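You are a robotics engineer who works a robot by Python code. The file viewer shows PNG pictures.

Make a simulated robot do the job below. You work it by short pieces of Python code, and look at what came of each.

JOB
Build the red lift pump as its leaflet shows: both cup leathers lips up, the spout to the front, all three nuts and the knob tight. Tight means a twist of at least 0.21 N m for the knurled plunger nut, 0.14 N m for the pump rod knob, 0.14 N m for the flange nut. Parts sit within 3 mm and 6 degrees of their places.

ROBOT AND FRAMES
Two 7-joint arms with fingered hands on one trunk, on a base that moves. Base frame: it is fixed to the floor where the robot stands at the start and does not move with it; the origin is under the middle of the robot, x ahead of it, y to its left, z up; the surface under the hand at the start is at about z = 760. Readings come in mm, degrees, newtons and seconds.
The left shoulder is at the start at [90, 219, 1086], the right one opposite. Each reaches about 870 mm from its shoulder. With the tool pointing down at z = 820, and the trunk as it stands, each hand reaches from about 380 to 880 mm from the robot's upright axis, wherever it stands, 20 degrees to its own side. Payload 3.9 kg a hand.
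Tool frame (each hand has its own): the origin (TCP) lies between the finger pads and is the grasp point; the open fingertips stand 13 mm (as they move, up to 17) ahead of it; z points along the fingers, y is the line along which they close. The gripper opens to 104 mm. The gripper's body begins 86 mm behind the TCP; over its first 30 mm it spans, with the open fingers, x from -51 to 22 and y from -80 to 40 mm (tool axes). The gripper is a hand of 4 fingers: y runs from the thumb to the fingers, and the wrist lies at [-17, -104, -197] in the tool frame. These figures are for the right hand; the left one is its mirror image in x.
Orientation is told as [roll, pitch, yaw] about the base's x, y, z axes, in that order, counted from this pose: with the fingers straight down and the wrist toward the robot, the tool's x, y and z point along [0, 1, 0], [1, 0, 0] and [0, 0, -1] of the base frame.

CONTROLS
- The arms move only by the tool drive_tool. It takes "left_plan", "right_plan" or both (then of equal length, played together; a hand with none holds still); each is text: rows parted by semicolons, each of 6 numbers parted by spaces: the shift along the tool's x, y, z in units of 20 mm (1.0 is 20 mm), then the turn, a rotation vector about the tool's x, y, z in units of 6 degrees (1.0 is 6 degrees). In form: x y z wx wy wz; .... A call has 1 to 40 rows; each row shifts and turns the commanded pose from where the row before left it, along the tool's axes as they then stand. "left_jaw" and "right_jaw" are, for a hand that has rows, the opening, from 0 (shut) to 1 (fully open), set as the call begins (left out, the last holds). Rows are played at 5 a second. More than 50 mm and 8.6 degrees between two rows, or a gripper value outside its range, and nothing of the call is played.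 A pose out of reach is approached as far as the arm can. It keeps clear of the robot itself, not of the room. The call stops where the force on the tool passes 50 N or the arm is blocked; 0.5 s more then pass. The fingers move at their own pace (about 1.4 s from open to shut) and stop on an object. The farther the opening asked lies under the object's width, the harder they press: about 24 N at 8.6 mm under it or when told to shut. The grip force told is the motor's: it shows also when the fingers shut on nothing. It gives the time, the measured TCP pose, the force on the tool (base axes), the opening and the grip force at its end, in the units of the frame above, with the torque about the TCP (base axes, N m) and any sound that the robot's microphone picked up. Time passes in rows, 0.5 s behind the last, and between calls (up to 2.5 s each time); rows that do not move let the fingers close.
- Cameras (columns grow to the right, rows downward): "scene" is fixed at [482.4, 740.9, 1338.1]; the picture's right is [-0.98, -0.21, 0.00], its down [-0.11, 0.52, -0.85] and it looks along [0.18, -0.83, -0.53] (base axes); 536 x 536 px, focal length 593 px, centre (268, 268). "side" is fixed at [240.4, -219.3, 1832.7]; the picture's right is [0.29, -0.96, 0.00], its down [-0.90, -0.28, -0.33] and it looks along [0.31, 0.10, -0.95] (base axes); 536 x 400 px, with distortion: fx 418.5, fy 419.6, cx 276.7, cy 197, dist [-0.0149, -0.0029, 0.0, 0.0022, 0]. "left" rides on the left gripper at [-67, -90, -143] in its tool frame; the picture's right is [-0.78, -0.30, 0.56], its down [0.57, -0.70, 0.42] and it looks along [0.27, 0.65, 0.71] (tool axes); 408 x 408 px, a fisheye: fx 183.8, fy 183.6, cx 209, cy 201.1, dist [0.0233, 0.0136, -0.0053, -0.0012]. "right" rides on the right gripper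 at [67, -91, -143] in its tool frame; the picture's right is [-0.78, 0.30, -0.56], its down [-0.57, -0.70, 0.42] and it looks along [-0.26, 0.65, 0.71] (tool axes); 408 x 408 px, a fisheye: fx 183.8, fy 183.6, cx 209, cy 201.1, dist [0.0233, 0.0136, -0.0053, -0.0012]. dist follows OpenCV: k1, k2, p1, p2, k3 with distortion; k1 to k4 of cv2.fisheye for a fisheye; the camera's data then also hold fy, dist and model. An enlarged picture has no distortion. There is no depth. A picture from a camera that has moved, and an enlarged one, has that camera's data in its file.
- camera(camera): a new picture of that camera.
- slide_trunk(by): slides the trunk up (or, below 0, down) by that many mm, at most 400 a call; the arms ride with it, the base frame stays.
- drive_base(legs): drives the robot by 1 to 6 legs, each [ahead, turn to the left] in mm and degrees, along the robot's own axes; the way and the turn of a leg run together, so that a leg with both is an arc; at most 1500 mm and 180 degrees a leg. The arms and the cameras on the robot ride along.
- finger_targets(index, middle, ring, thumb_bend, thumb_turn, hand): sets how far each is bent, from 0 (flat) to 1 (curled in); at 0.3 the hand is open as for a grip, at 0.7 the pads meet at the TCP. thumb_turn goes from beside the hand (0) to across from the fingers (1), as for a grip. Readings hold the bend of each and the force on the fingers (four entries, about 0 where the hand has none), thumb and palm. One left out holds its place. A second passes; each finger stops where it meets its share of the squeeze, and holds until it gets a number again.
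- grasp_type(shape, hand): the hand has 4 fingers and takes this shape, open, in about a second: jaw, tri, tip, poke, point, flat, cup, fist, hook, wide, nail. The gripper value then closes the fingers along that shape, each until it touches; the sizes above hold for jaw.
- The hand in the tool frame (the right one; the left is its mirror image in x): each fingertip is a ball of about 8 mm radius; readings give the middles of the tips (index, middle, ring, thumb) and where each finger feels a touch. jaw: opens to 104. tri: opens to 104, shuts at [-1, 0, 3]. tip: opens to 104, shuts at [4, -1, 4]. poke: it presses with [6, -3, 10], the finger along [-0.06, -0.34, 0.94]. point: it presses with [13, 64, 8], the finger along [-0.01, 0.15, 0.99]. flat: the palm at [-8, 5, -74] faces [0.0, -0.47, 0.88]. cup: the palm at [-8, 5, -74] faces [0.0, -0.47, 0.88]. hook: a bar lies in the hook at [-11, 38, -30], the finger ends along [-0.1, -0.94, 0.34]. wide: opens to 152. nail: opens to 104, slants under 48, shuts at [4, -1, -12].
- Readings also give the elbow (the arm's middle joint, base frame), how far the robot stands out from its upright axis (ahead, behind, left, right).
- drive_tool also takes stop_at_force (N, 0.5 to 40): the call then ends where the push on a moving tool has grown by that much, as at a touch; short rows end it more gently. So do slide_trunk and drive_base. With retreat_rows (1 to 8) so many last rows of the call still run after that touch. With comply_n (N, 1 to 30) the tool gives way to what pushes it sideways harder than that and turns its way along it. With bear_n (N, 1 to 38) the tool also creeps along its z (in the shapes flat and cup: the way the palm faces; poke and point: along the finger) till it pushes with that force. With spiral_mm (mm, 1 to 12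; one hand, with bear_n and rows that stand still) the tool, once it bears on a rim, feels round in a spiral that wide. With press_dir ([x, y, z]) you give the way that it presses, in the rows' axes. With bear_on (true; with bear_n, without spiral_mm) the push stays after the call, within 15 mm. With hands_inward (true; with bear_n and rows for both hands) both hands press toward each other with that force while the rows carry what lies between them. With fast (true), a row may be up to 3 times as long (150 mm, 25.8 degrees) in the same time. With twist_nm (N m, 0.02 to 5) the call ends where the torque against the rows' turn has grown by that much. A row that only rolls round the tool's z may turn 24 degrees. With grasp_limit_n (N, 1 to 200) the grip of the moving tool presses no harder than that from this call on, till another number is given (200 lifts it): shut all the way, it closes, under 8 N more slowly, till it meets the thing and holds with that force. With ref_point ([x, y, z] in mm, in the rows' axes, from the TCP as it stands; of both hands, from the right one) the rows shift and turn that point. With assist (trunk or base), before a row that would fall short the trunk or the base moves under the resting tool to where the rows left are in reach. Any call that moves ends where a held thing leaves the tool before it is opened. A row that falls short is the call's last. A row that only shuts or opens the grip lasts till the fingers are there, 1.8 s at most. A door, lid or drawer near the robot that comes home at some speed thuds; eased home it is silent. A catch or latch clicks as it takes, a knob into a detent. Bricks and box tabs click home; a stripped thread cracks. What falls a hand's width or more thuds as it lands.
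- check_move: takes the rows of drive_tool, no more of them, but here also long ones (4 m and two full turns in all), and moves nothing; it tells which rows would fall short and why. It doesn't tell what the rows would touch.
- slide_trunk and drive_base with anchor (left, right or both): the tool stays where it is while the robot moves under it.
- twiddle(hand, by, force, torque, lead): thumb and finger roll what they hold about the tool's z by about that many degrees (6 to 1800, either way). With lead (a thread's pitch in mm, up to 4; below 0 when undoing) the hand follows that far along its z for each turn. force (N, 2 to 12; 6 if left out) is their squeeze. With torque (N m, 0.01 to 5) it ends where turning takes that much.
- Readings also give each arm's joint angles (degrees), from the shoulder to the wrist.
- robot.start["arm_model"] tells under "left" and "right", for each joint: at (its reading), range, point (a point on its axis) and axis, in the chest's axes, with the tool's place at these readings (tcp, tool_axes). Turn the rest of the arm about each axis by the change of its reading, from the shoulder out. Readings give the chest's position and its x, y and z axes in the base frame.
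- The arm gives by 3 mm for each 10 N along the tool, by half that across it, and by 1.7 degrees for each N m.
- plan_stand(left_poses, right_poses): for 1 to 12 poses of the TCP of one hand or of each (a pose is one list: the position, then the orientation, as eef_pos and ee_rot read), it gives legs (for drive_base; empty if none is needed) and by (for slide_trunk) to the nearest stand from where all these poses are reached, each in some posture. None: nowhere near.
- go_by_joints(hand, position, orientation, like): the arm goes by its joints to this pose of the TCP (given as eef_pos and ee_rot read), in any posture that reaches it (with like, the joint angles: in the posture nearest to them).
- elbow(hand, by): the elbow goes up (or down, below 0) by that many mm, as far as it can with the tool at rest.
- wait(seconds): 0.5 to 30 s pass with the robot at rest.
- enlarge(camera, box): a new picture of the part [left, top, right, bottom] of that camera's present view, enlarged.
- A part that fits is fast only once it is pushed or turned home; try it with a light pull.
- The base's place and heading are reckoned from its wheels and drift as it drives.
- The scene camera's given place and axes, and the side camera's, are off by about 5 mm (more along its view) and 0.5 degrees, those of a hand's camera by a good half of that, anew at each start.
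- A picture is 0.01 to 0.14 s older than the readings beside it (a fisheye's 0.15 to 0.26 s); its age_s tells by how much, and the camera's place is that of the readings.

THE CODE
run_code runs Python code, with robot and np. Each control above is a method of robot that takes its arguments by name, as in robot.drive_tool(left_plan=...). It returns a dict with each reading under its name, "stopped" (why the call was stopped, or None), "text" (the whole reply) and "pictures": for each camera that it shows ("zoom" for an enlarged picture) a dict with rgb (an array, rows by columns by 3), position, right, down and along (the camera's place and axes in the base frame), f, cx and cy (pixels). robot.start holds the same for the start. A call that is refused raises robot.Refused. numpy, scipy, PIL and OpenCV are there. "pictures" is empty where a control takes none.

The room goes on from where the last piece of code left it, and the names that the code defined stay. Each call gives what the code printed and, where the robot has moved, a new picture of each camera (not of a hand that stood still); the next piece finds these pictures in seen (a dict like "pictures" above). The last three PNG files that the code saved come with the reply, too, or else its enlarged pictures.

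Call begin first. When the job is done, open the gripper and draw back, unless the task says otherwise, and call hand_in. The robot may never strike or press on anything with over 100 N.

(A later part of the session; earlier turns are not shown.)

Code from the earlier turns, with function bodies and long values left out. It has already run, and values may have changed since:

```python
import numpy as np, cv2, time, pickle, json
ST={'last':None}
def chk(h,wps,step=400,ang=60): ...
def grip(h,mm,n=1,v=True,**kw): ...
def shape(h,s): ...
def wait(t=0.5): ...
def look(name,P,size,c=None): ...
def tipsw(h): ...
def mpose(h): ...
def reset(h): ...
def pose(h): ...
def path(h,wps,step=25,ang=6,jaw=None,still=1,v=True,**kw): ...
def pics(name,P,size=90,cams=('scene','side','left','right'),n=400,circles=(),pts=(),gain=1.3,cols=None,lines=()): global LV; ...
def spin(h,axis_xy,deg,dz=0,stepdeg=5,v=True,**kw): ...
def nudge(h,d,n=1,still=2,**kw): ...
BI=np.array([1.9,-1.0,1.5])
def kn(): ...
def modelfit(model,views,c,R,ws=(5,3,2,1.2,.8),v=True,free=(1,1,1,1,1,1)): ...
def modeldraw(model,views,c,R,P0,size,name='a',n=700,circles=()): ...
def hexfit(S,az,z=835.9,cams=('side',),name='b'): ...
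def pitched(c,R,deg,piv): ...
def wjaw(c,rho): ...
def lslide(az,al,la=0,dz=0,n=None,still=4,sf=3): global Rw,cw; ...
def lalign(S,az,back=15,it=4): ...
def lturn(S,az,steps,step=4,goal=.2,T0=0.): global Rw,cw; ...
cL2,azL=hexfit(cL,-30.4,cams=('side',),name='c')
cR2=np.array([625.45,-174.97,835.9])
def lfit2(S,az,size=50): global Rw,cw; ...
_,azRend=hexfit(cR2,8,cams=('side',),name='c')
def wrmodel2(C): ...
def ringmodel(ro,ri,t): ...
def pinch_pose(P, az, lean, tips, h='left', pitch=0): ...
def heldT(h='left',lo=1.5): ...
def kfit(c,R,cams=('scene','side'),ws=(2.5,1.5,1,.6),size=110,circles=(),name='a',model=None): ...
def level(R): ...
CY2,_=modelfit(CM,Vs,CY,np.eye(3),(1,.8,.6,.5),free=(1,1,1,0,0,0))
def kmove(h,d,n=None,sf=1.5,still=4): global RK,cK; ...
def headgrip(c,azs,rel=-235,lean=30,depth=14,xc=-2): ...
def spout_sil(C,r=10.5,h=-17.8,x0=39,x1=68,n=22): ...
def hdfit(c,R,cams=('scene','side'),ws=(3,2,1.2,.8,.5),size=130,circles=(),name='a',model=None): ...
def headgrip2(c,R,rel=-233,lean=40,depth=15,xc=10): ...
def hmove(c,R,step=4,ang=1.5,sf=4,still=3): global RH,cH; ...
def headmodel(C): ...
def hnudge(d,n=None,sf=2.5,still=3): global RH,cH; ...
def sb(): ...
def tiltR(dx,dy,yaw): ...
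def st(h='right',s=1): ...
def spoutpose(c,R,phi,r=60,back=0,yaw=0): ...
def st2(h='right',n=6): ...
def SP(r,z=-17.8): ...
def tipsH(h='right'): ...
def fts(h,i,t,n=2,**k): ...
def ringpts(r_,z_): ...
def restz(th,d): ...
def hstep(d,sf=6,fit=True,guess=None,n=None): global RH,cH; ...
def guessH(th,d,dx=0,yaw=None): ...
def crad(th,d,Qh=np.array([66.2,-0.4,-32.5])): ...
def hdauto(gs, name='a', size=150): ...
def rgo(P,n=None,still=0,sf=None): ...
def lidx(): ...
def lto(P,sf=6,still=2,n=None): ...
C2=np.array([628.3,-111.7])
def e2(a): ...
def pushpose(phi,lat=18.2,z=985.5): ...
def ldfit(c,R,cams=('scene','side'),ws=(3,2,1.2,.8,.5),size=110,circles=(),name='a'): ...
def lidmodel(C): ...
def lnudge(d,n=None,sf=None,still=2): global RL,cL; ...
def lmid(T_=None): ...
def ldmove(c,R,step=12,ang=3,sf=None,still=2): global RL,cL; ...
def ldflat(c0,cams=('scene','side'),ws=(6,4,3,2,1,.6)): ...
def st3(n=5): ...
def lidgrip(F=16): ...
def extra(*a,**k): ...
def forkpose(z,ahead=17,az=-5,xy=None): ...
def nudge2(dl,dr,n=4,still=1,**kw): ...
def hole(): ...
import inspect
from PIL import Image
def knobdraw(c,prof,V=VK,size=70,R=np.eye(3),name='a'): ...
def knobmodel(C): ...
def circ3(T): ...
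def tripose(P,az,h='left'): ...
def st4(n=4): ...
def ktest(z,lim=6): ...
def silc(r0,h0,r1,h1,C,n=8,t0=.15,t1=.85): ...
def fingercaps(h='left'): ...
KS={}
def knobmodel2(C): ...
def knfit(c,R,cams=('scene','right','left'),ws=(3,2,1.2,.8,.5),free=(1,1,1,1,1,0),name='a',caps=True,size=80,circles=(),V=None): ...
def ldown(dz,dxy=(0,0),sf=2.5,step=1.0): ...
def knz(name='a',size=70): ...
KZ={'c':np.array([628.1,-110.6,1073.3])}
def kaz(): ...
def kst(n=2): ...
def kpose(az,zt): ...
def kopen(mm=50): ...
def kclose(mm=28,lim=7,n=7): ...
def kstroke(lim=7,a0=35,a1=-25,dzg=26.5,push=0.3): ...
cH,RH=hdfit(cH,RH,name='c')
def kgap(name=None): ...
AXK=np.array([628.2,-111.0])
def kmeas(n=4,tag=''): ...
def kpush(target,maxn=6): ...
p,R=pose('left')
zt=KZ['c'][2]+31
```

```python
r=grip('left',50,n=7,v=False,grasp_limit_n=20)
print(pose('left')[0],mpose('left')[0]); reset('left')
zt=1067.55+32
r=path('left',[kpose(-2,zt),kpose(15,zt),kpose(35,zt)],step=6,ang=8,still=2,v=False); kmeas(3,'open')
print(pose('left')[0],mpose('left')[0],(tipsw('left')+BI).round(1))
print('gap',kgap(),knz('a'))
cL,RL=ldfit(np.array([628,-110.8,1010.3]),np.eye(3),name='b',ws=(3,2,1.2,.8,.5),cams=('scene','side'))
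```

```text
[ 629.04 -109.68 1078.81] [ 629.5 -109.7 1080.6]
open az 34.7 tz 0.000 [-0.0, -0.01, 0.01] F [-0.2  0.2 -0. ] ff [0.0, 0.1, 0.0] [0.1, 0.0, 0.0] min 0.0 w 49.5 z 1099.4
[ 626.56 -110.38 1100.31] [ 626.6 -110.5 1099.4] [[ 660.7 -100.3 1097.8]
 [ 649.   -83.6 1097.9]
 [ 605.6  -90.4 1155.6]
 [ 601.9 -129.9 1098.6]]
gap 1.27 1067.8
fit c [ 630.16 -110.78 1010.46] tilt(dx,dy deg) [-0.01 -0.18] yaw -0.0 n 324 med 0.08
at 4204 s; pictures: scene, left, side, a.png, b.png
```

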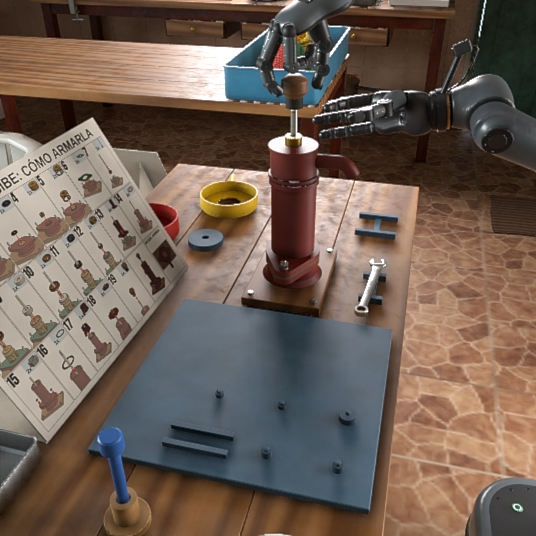

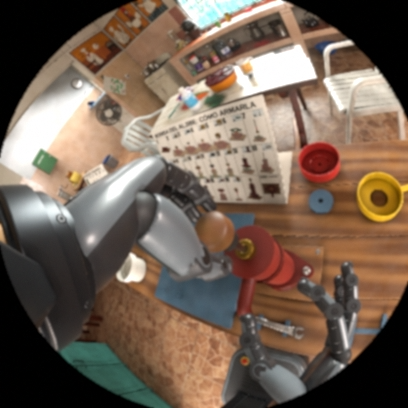

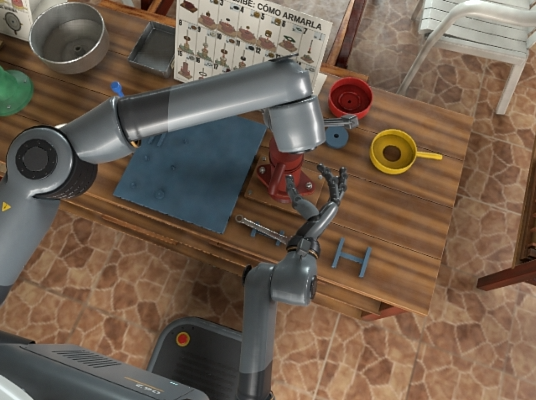

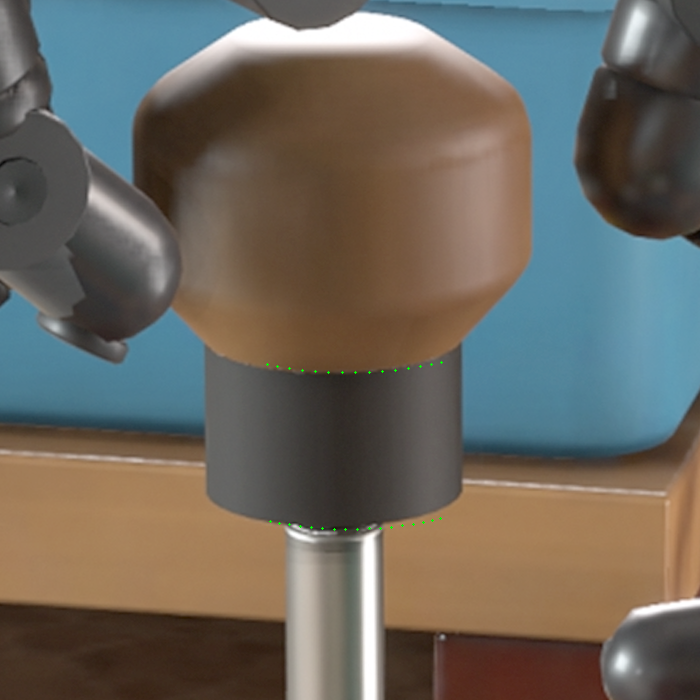

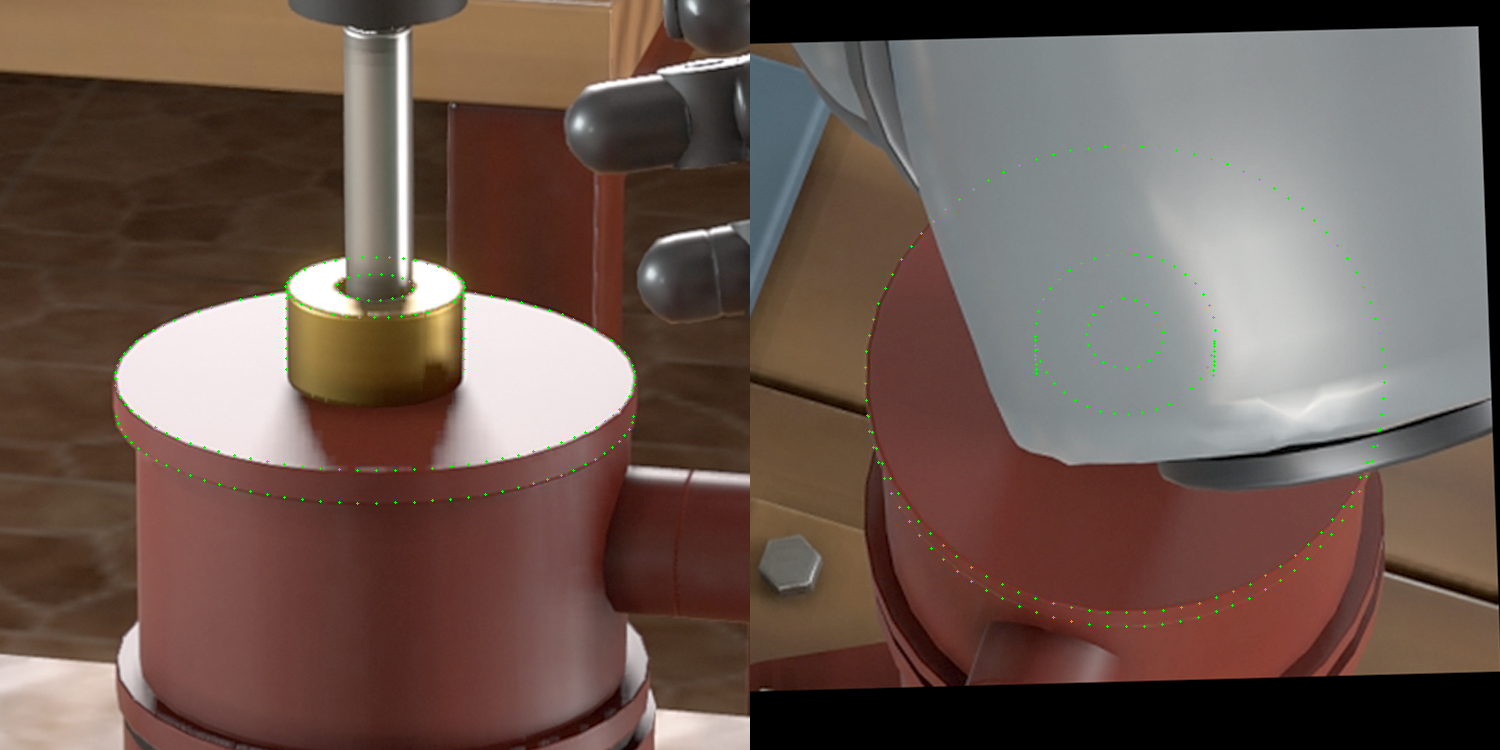

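```python
print(CY2,C2)
def kpush(target,maxn=8):
    for k in range(maxn):
        F=ST['last'].get('left_mean force') or ST['last']['left_contact_force']; e=target-F[2]
        if abs(e)<1.2: return True
        d=float(np.clip(e*0.5,-2,2)); p,R=pose('left'); r=path('left',[(p+[0,0,-d],R)],step=1,still=2,v=False); r=wait(.5)
        print('   push d %.1f'%d,r['left_mean force'],[r['left_finger forces'][j] for j in (0,1,4)],r['left_gripper_width'],r['left_eef_pos'])
        if r['left_eef_pos'][2]<1095.5: print('slid'); return False
    return True
r=kclose(22,15,8); kmeas(2,'closed')
ok=kpush(8)
if ok:
    r=kclose(18,21,6); ok=kpush(17); kmeas(6,'pushed')
if ok:
    for d in (2,2,2,2,3,4,6,8,8):
        r=spin('left',AXK,-d,dz=0,stepdeg=1.5,v=False); t,F=kmeas(4,str(r['stopped']))
        if t>0.3 or r['stopped'] or F[2]<10: break
print(knz(),kgap())
```

```text
[ 628.2  -111.87  957.26] [ 628.3 -111.7]
closed az 34.7 tz -0.015 [0.01, -0.04] F [-0.5 -0.   0.2] ff [5.3, 2.8, 8.4] [5.3, 2.8, 8.5] min 8.4 w 32.0 z 1099.5
   push d 2.0 [-0.17, 0.1, 3.75] [7.9, 5.0, 12.9] 31.4 [626.0, -110.7, 1099.1]
   push d 2.0 [0.41, -0.34, 7.42] [8.6, 5.3, 13.3] 31.4 [625.1, -109.9, 1099.7]
   push d 2.0 [-0.53, -0.12, 9.07] [12.1, 8.1, 20.1] 31.2 [625.0, -109.9, 1099.3]
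   push d 2.0 [-0.31, -0.64, 12.32] [12.5, 8.3, 20.8] 31.3 [625.3, -111.4, 1099.6]
   push d 2.0 [0.3, -0.73, 15.68] [13.0, 8.8, 21.2] 31.4 [625.1, -111.4, 1099.3]
   push d 0.7 [0.16, -0.56, 15.44] [12.9, 8.7, 21.3] 31.4 [625.1, -111.4, 1099.3]
   push d 0.8 [1.76, -0.59, 17.24] [13.5, 9.9, 21.9] 31.4 [624.9, -111.4, 1099.1]
pushed az 34.5 tz -0.061 [-0.07, -0.08, -0.09, -0.03, -0.07, -0.04] F [ 1.5 -0.8 17. ] ff [13.4, 10.0, 21.9] [13.5, 10.1, 22.0] min 21.9 w 31.4 z 1097.5
None az 32.5 tz 0.098 [0.1, 0.09, 0.11, 0.09] F [-0.6  0.3 16.8] ff [12.8, 10.4, 22.4] [12.8, 10.6, 22.4] min 22.4 w 32.0 z 1097.5
None az 30.7 tz 0.118 [0.14, 0.13, 0.07, 0.13] F [ 0.3  0.  17. ] ff [13.0, 9.7, 21.0] [12.8, 9.7, 21.0] min 21.0 w 31.5 z 1097.5
None az 28.8 tz 0.160 [0.13, 0.15, 0.16, 0.2] F [-0.1  1.  16.5] ff [12.7, 10.1, 20.9] [11.8, 11.0, 20.7] min 20.6 w 31.4 z 1097.5
None az 27.0 tz 0.160 [0.16, 0.12, 0.2, 0.16] F [ 0.8 -0.6 17.3] ff [12.2, 10.9, 21.0] [11.5, 11.7, 20.9] min 20.9 w 31.4 z 1097.4
None az 24.0 tz 0.165 [0.18, 0.18, 0.17, 0.13] F [ 0.6 -0.3 17. ] ff [11.5, 12.0, 21.2] [11.4, 12.5, 21.4] min 21.2 w 31.6 z 1097.3
None az 20.1 tz 0.128 [0.12, 0.14, 0.12, 0.13] F [-0.5  0.7 15.1] ff [10.9, 12.2, 21.2] [11.0, 12.3, 21.4] min 21.2 w 31.6 z 1097.9
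None az 14.1 tz 0.113 [0.14, 0.1, 0.14, 0.07] F [ 0.1 -0.1 14.9] ff [11.5, 12.2, 21.0] [12.2, 11.9, 21.8] min 21.0 w 32.0 z 1098.4
None az 6.0 tz 0.206 [0.22, 0.23, 0.22, 0.15] F [ 0.3  1.5 13.9] ff [11.3, 12.4, 21.0] [10.3, 13.6, 20.4] min 20.4 w 31.2 z 1098.1
None az -1.9 tz 0.069 [0.08, 0.05, 0.06, 0.08] F [ 1.   0.7 14.3] ff [12.1, 11.6, 20.1] [12.1, 11.6, 20.0] min 20.0 w 31.8 z 1097.8
1067.8 1.25
at 4248 s; pictures: scene, left, side, a.png
```

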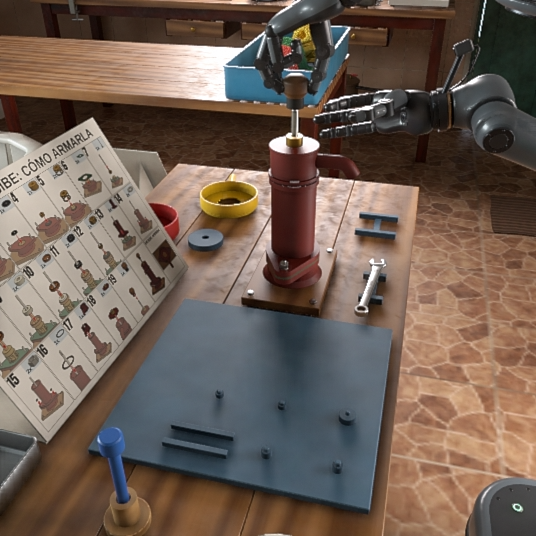

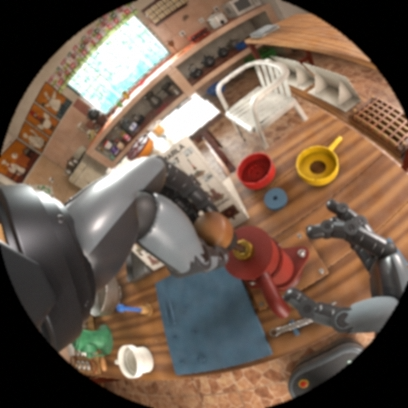

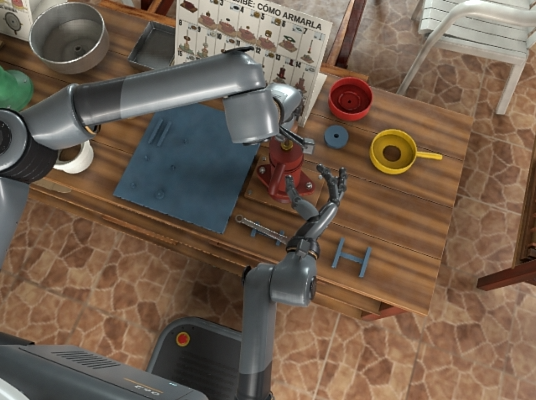

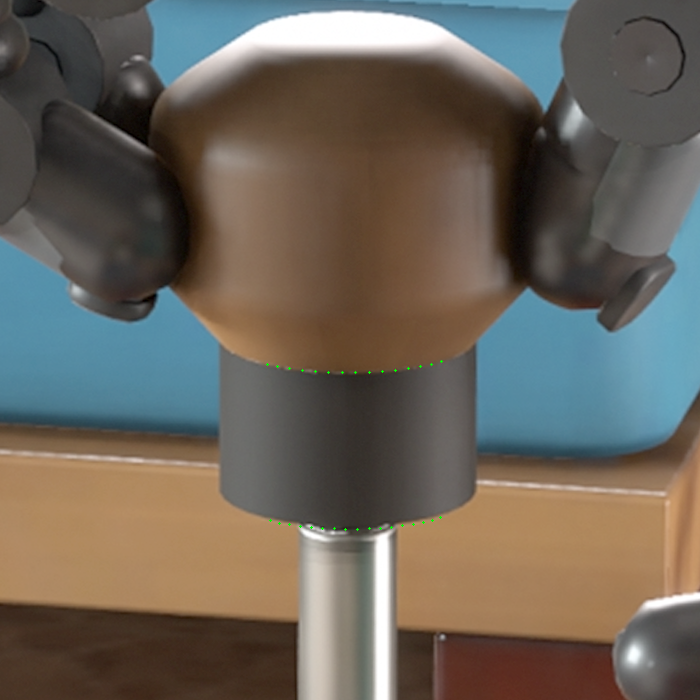

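```python
p,R=pose('left'); r=path('left',[(p+[0,0,7],R)],step=1.5,still=1,v=False); kmeas(1,'eased')
r=grip('left',50,n=6,v=False,grasp_limit_n=20); reset('left')
AXK=np.array([628.2,-111.5]); PK=np.r_[AXK,1093]
zt=1067.55+32.5
r=path('left',[kpose(15,zt),kpose(33,zt)],step=6,ang=8,still=2,v=False)
d=pose('left')[0]-mpose('left')[0]; print('off',d); kmeas(2,'open')
if np.linalg.norm(d)>1.5:
    reset('left'); r=path('left',[kpose(33,zt)],step=3,still=2,v=False); print('off',pose('left')[0]-mpose('left')[0])
assert 1098.5<mpose('left')[0][2]<1102
r=kclose(22,15,8); ok=kpush(8)
if ok:
    r=kclose(16,25,6); ok=kpush(23,10); kmeas(4,'pushed')
if ok:
    for d in (3,3,4,5,5,6,6,6):
        r=spin('left',AXK,-d,dz=-0.1,stepdeg=1.5,v=False); print(extra(r)); t,F=kmeas(4,str(r['stopped']))
        if t>0.28 or r['stopped'] or F[2]<12: break
print(knz(),kgap())
```

```text
eased az -2.2 tz 0.010 [0.01] F [-0.2  0.4  5.1] ff [11.6, 9.0, 19.3] [11.6, 9.0, 19.3] min 19.3 w 30.7 z 1099.8
off [0.5  0.13 0.64]
open az 33.1 tz 0.015 [0.04, -0.01] F [ 0.3 -0.   0.1] ff [0.0, 0.0, 0.0] [0.0, 0.0, 0.0] min 0.0 w 49.7 z 1100.7
   push d 2.0 [0.85, -0.22, 2.22] [9.1, 4.8, 13.4] 32.0 [625.7, -111.3, 1100.3]
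   push d 2.0 [0.62, -0.3, 5.54] [9.6, 5.1, 14.0] 32.2 [625.3, -110.9, 1099.7]
   push d 1.2 [1.29, -0.04, 7.78] [9.7, 5.4, 14.2] 32.5 [625.2, -110.9, 1099.5]
   push d 2.0 [1.32, 0.18, 11.02] [15.0, 10.8, 24.3] 29.8 [624.8, -110.9, 1099.2]
   push d 2.0 [1.21, -0.58, 12.64] [15.2, 11.0, 24.6] 30.1 [624.4, -111.1, 1099.5]
   push d 2.0 [1.24, -0.71, 16.21] [15.4, 11.5, 25.2] 30.4 [624.3, -111.0, 1099.2]
   push d 2.0 [2.2, -0.88, 19.57] [15.9, 12.0, 26.1] 31.1 [623.9, -110.4, 1098.7]
   push d 1.7 [1.93, -0.26, 20.75] [16.1, 12.7, 26.3] 31.1 [624.4, -110.8, 1098.6]
   push d 1.1 [1.99, -0.33, 22.54] [16.5, 12.8, 26.5] 31.3 [623.9, -110.6, 1098.4]
pushed az 33.1 tz 0.032 [0.04, 0.01, 0.03, 0.04] F [ 2.1 -0.6 22.5] ff [16.6, 12.8, 26.5] [16.5, 12.8, 26.5] min 26.5 w 31.3 z 1098.4
[]
None az 30.2 tz 0.169 [0.16, 0.17, 0.16, 0.19] F [ 1.3  0.4 24.5] ff [16.7, 13.2, 27.3] [16.6, 13.3, 27.1] min 27.1 w 31.6 z 1098.2
[]
None az 27.3 tz 0.219 [0.25, 0.2, 0.22, 0.21] F [ 1.  -0.2 24.2] ff [16.6, 12.4, 26.7] [16.6, 12.4, 26.8] min 26.6 w 31.8 z 1098.5
[]
None az 23.4 tz 0.182 [0.21, 0.19, 0.18, 0.16] F [ 0.4  1.  22.3] ff [17.1, 11.9, 25.0] [17.1, 11.7, 25.0] min 24.9 w 31.8 z 1098.2
[]
None az 18.5 tz 0.226 [0.22, 0.24, 0.21, 0.24] F [ 0.4  1.3 21.7] ff [16.9, 12.3, 24.7] [17.2, 12.2, 24.8] min 24.7 w 31.5 z 1098.6
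[]
None az 13.5 tz 0.221 [0.25, 0.25, 0.2, 0.19] F [ 0.8  1.7 21.9] ff [17.4, 12.6, 24.7] [17.3, 12.6, 24.8] min 24.7 w 31.8 z 1098.3
[]
None az 7.6 tz 0.246 [0.24, 0.24, 0.27, 0.24] F [-0.   2.4 20.6] ff [17.1, 12.7, 24.9] [17.0, 12.6, 25.0] min 24.9 w 31.7 z 1097.0
[]
None az 1.4 tz 0.226 [0.23, 0.22, 0.24, 0.22] F [ 0.4  0.9 20.8] ff [16.9, 12.5, 25.3] [17.0, 12.4, 25.2] min 25.1 w 31.7 z 1096.8
[]
None az -4.5 tz 0.204 [0.22, 0.23, 0.18, 0.19] F [ 0.5  1.7 20.4] ff [16.9, 12.8, 25.2] [16.9, 12.6, 25.1] min 25.1 w 31.7 z 1097.8
1067.99 1.25
at 4299 s; pictures: scene, side, a.png
```

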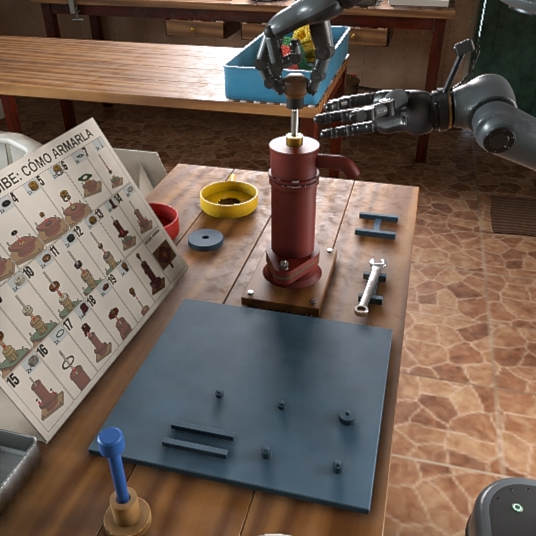

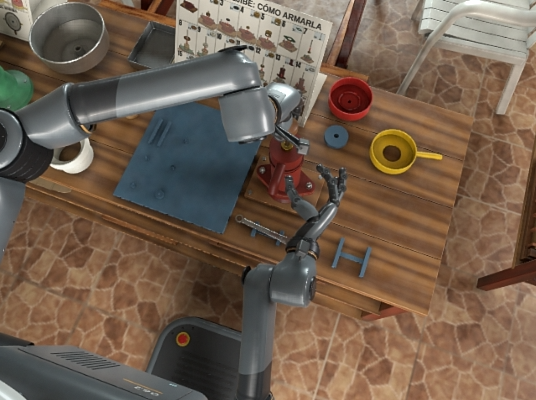

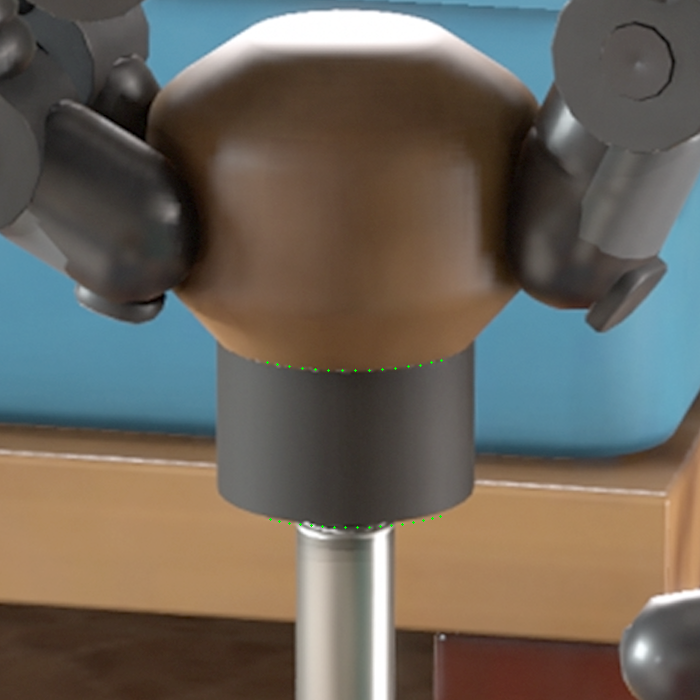

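```python
p,R=pose('left'); r=path('left',[(p+[0,0,10],R)],step=1.5,still=1,v=False); kmeas(1,'eased')
r=grip('left',62,n=7,v=False,grasp_limit_n=20); reset('left')
r=nudge('left',[0,0,45],n=5,still=0,stop_at_force=4); print(r['stopped'])
wps=[tripose([640,-20,1150],0),tripose([640,110,1150],5)]
c=chk('left',wps); print(c); assert 'every row' in c
r=path('left',wps,step=20,still=2)
cL,RL=ldfit(np.array([628.2,-111.5,1010.3]),np.eye(3),name='a',ws=(4,3,2,1.2,.8,.5))
cH,RH=hdfit(cH,RH,name='b')
KS.clear(); V=[look(k,[628.2,-111.5,1090],100) for k in ('scene','side')]
cK,RK=modelfit(knobmodel,V,[628.2,-111.8,1067.6],np.eye(3),(3,2,1.2,.8,.5),free=(1,1,1,0,0,0)); modeldraw(knobmodel,V,cK,RK,cK+[0,0,20],80,name='c',n=650)
```

```text
eased az -5.0 tz 0.071 [0.07] F [-0.4  0.4  6.7] ff [14.0, 10.7, 21.7] [14.0, 10.7, 21.7] min 21.7 w 30.0 z 1098.0
None
every row is in reach
left fingertips at the last pose, as now bent (base frame): [[679.0, 104.0, 1148.0], [676.0, 124.0, 1148.0], [630.0, 139.0, 1206.0], [599.0, 107.0, 1149.0]]
l t=4309.5 p=[640.1, 110.1, 1151.2] rpy=[0.1, 0.2, 4.8] F=[-1.3, -0.2, -0.8] T=[0.02, 0.01, 0.01] w=63.9 g=0.0 ff=[0.1, 0.1, 0.1, 0.0, 0.1, 0.0] j6:40
fit c [ 628.87 -111.84 1010.38] tilt(dx,dy deg) [ 0.05 -0.14] yaw -0.0 n 389 med 0.11
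fit c [ 628.46 -110.57 1005.63] tilt(dx,dy deg) [-0.28  0.8 ] yaw 178.96 n 380 med 0.11
fit c [ 629.18 -112.37 1069.58] tilt(dx,dy deg) [0. 0.] yaw 0.0 n 151 med 0.07
at 4309 s; pictures: scene, left, side, a.png, b.png, c.png
```

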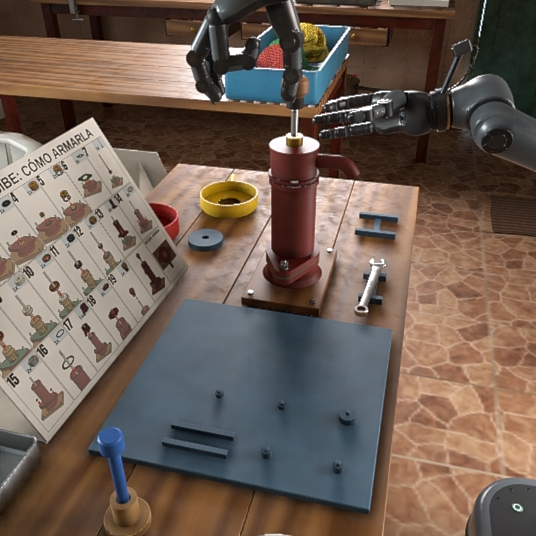

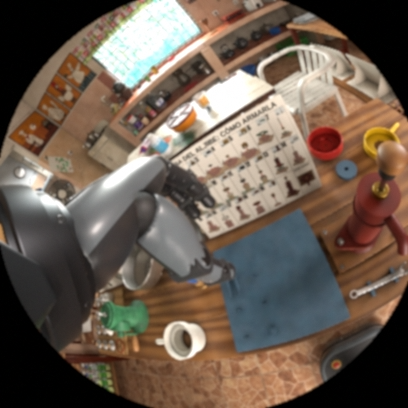

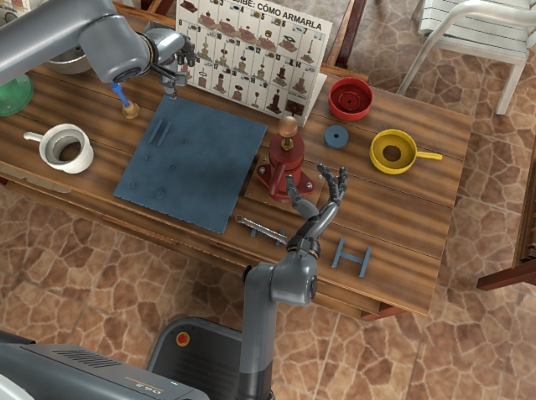

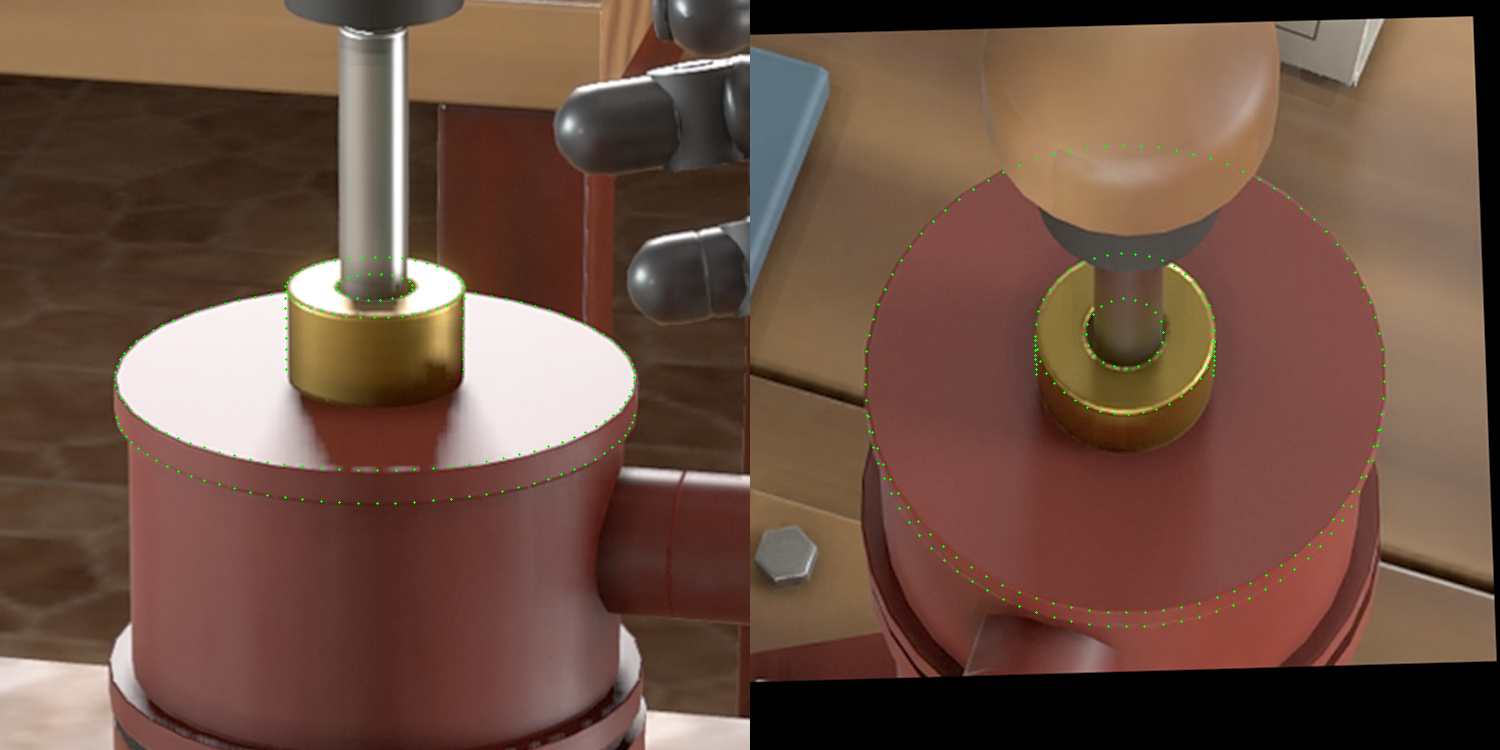

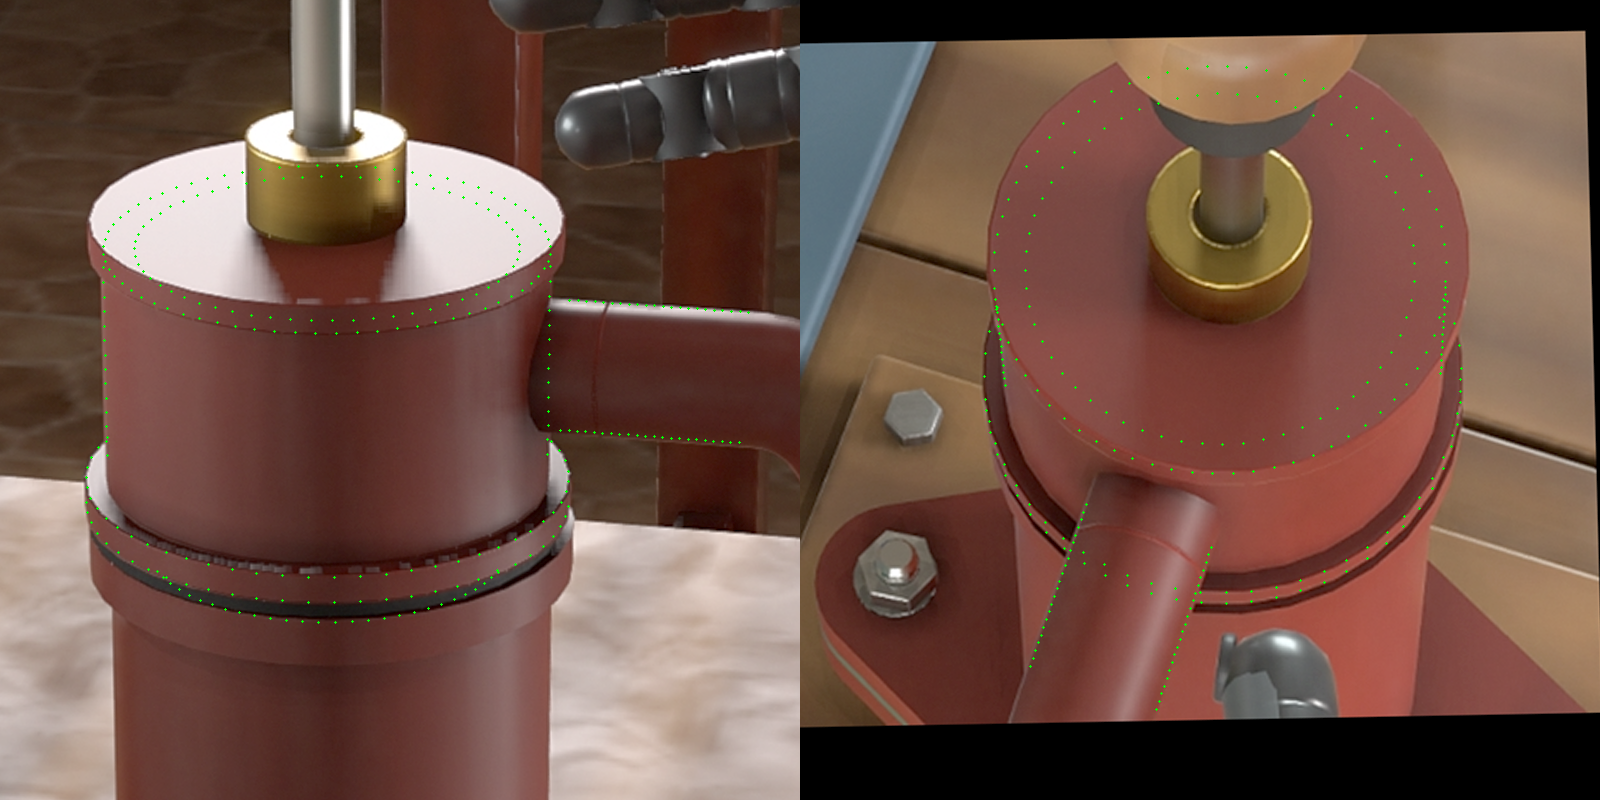

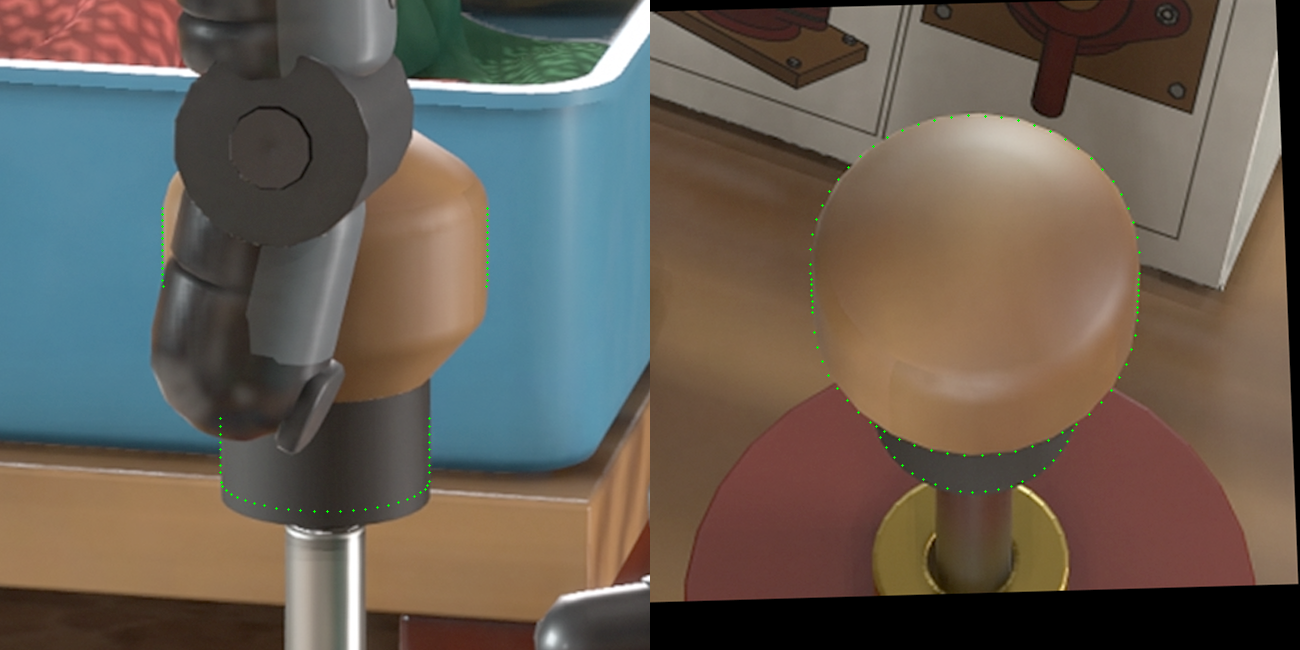

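```python
p,R=pose('right'); wps=[(p+[-20,-60,15],R),(p+[-30,-150,50],R)]
c=chk('right',wps); print(c); assert 'every row' in c
r=path('right',wps,step=20,still=1)
wps=[tripose([600,200,1160],10),tripose([540,290,1160],15)]
c=chk('left',wps); print(c); assert 'every row' in c
r=path('left',wps,step=25,still=1)
shape('right','jaw'); shape('left','jaw'); r=wait(2)
print(r['left_gripper_width'],r['right_gripper_width'],r['left_finger forces'],r['right_finger forces'])
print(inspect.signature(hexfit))
print(hexfit(cL2,azL)); print(hexfit(cR2,azRend))
```

```text
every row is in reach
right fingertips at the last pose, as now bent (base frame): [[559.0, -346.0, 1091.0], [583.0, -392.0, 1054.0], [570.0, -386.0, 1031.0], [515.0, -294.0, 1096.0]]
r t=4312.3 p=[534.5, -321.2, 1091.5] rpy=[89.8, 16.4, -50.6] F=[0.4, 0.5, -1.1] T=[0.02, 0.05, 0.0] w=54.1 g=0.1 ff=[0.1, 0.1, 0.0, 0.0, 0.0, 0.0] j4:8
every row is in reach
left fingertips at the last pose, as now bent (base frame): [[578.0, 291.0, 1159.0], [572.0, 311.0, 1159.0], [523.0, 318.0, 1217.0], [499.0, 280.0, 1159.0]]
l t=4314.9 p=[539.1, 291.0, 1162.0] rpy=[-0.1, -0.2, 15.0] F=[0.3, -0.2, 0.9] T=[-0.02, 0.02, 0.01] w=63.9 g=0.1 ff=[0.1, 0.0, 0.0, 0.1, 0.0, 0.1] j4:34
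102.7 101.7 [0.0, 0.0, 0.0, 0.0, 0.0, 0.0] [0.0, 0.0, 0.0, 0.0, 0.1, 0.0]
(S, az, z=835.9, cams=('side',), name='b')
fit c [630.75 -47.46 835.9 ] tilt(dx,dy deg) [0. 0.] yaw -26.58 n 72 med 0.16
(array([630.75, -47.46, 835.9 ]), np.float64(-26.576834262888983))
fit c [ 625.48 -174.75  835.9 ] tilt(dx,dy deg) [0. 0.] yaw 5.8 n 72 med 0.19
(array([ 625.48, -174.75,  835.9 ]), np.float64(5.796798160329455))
at 4319 s; pictures: scene, right, left, side, b.png
```

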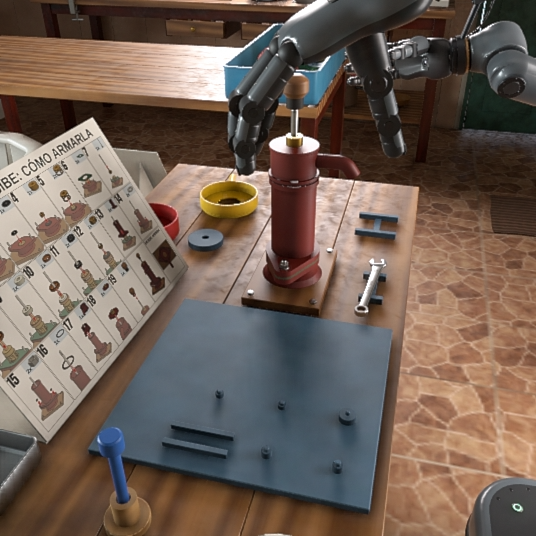

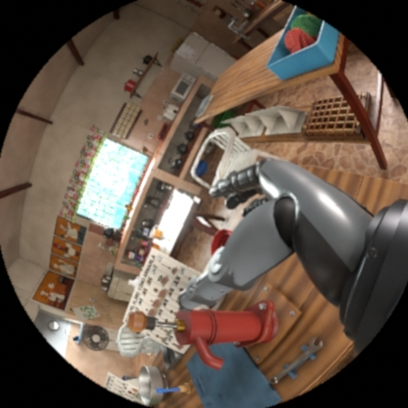

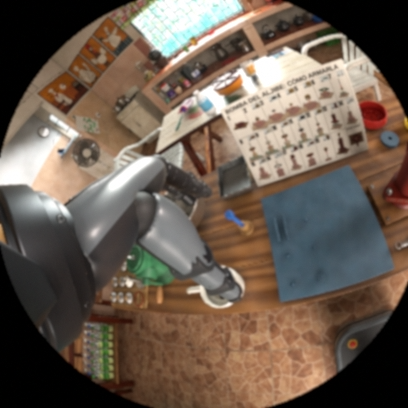

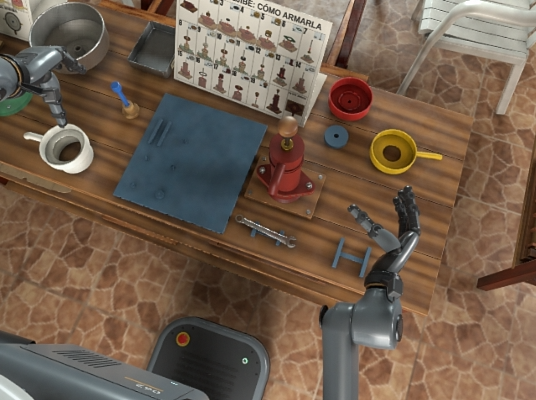

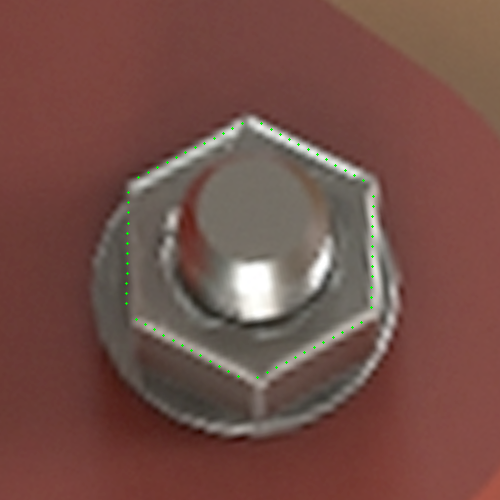

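```python
r=wait(3)
s0=robot.start['pictures']; a=robot.camera(camera='side')['pictures']['side']['rgb']; b=robot.camera(camera='scene')['pictures']['scene']['rgb']
im=np.vstack([np.hstack([s0['side']['rgb'],a]),np.hstack([s0['scene']['rgb'],b])]).astype(np.uint8)
Image.fromarray(im).resize((int(im.shape[1]*1.5),int(im.shape[0]*1.5)),Image.LANCZOS).save('a.png')
pics('b',[620,-111,945],size=380,n=900,cams=('scene','right'))
cL,RL=ldfit(np.array([628.5,-111.5,1010.3]),np.eye(3),name='c'); print(knz(None),kgap())
import io,contextlib
Vs=[look(k,cH+RH@[15,0,-22],150) for k in ('scene','side')]; cH,RH=modelfit(headmodel,Vs,cH,RH,(2,1.2,.8,.5))
```

```text
fit c [ 628.87 -111.84 1010.41] tilt(dx,dy deg) [-0.   -0.18] yaw -0.0 n 385 med 0.1
1067.9 1.08
fit c [ 628.5  -110.57 1005.67] tilt(dx,dy deg) [-0.23  0.82] yaw 178.74 n 378 med 0.12
at 4322 s; pictures: scene, side, a.png, b.png, c.png
```

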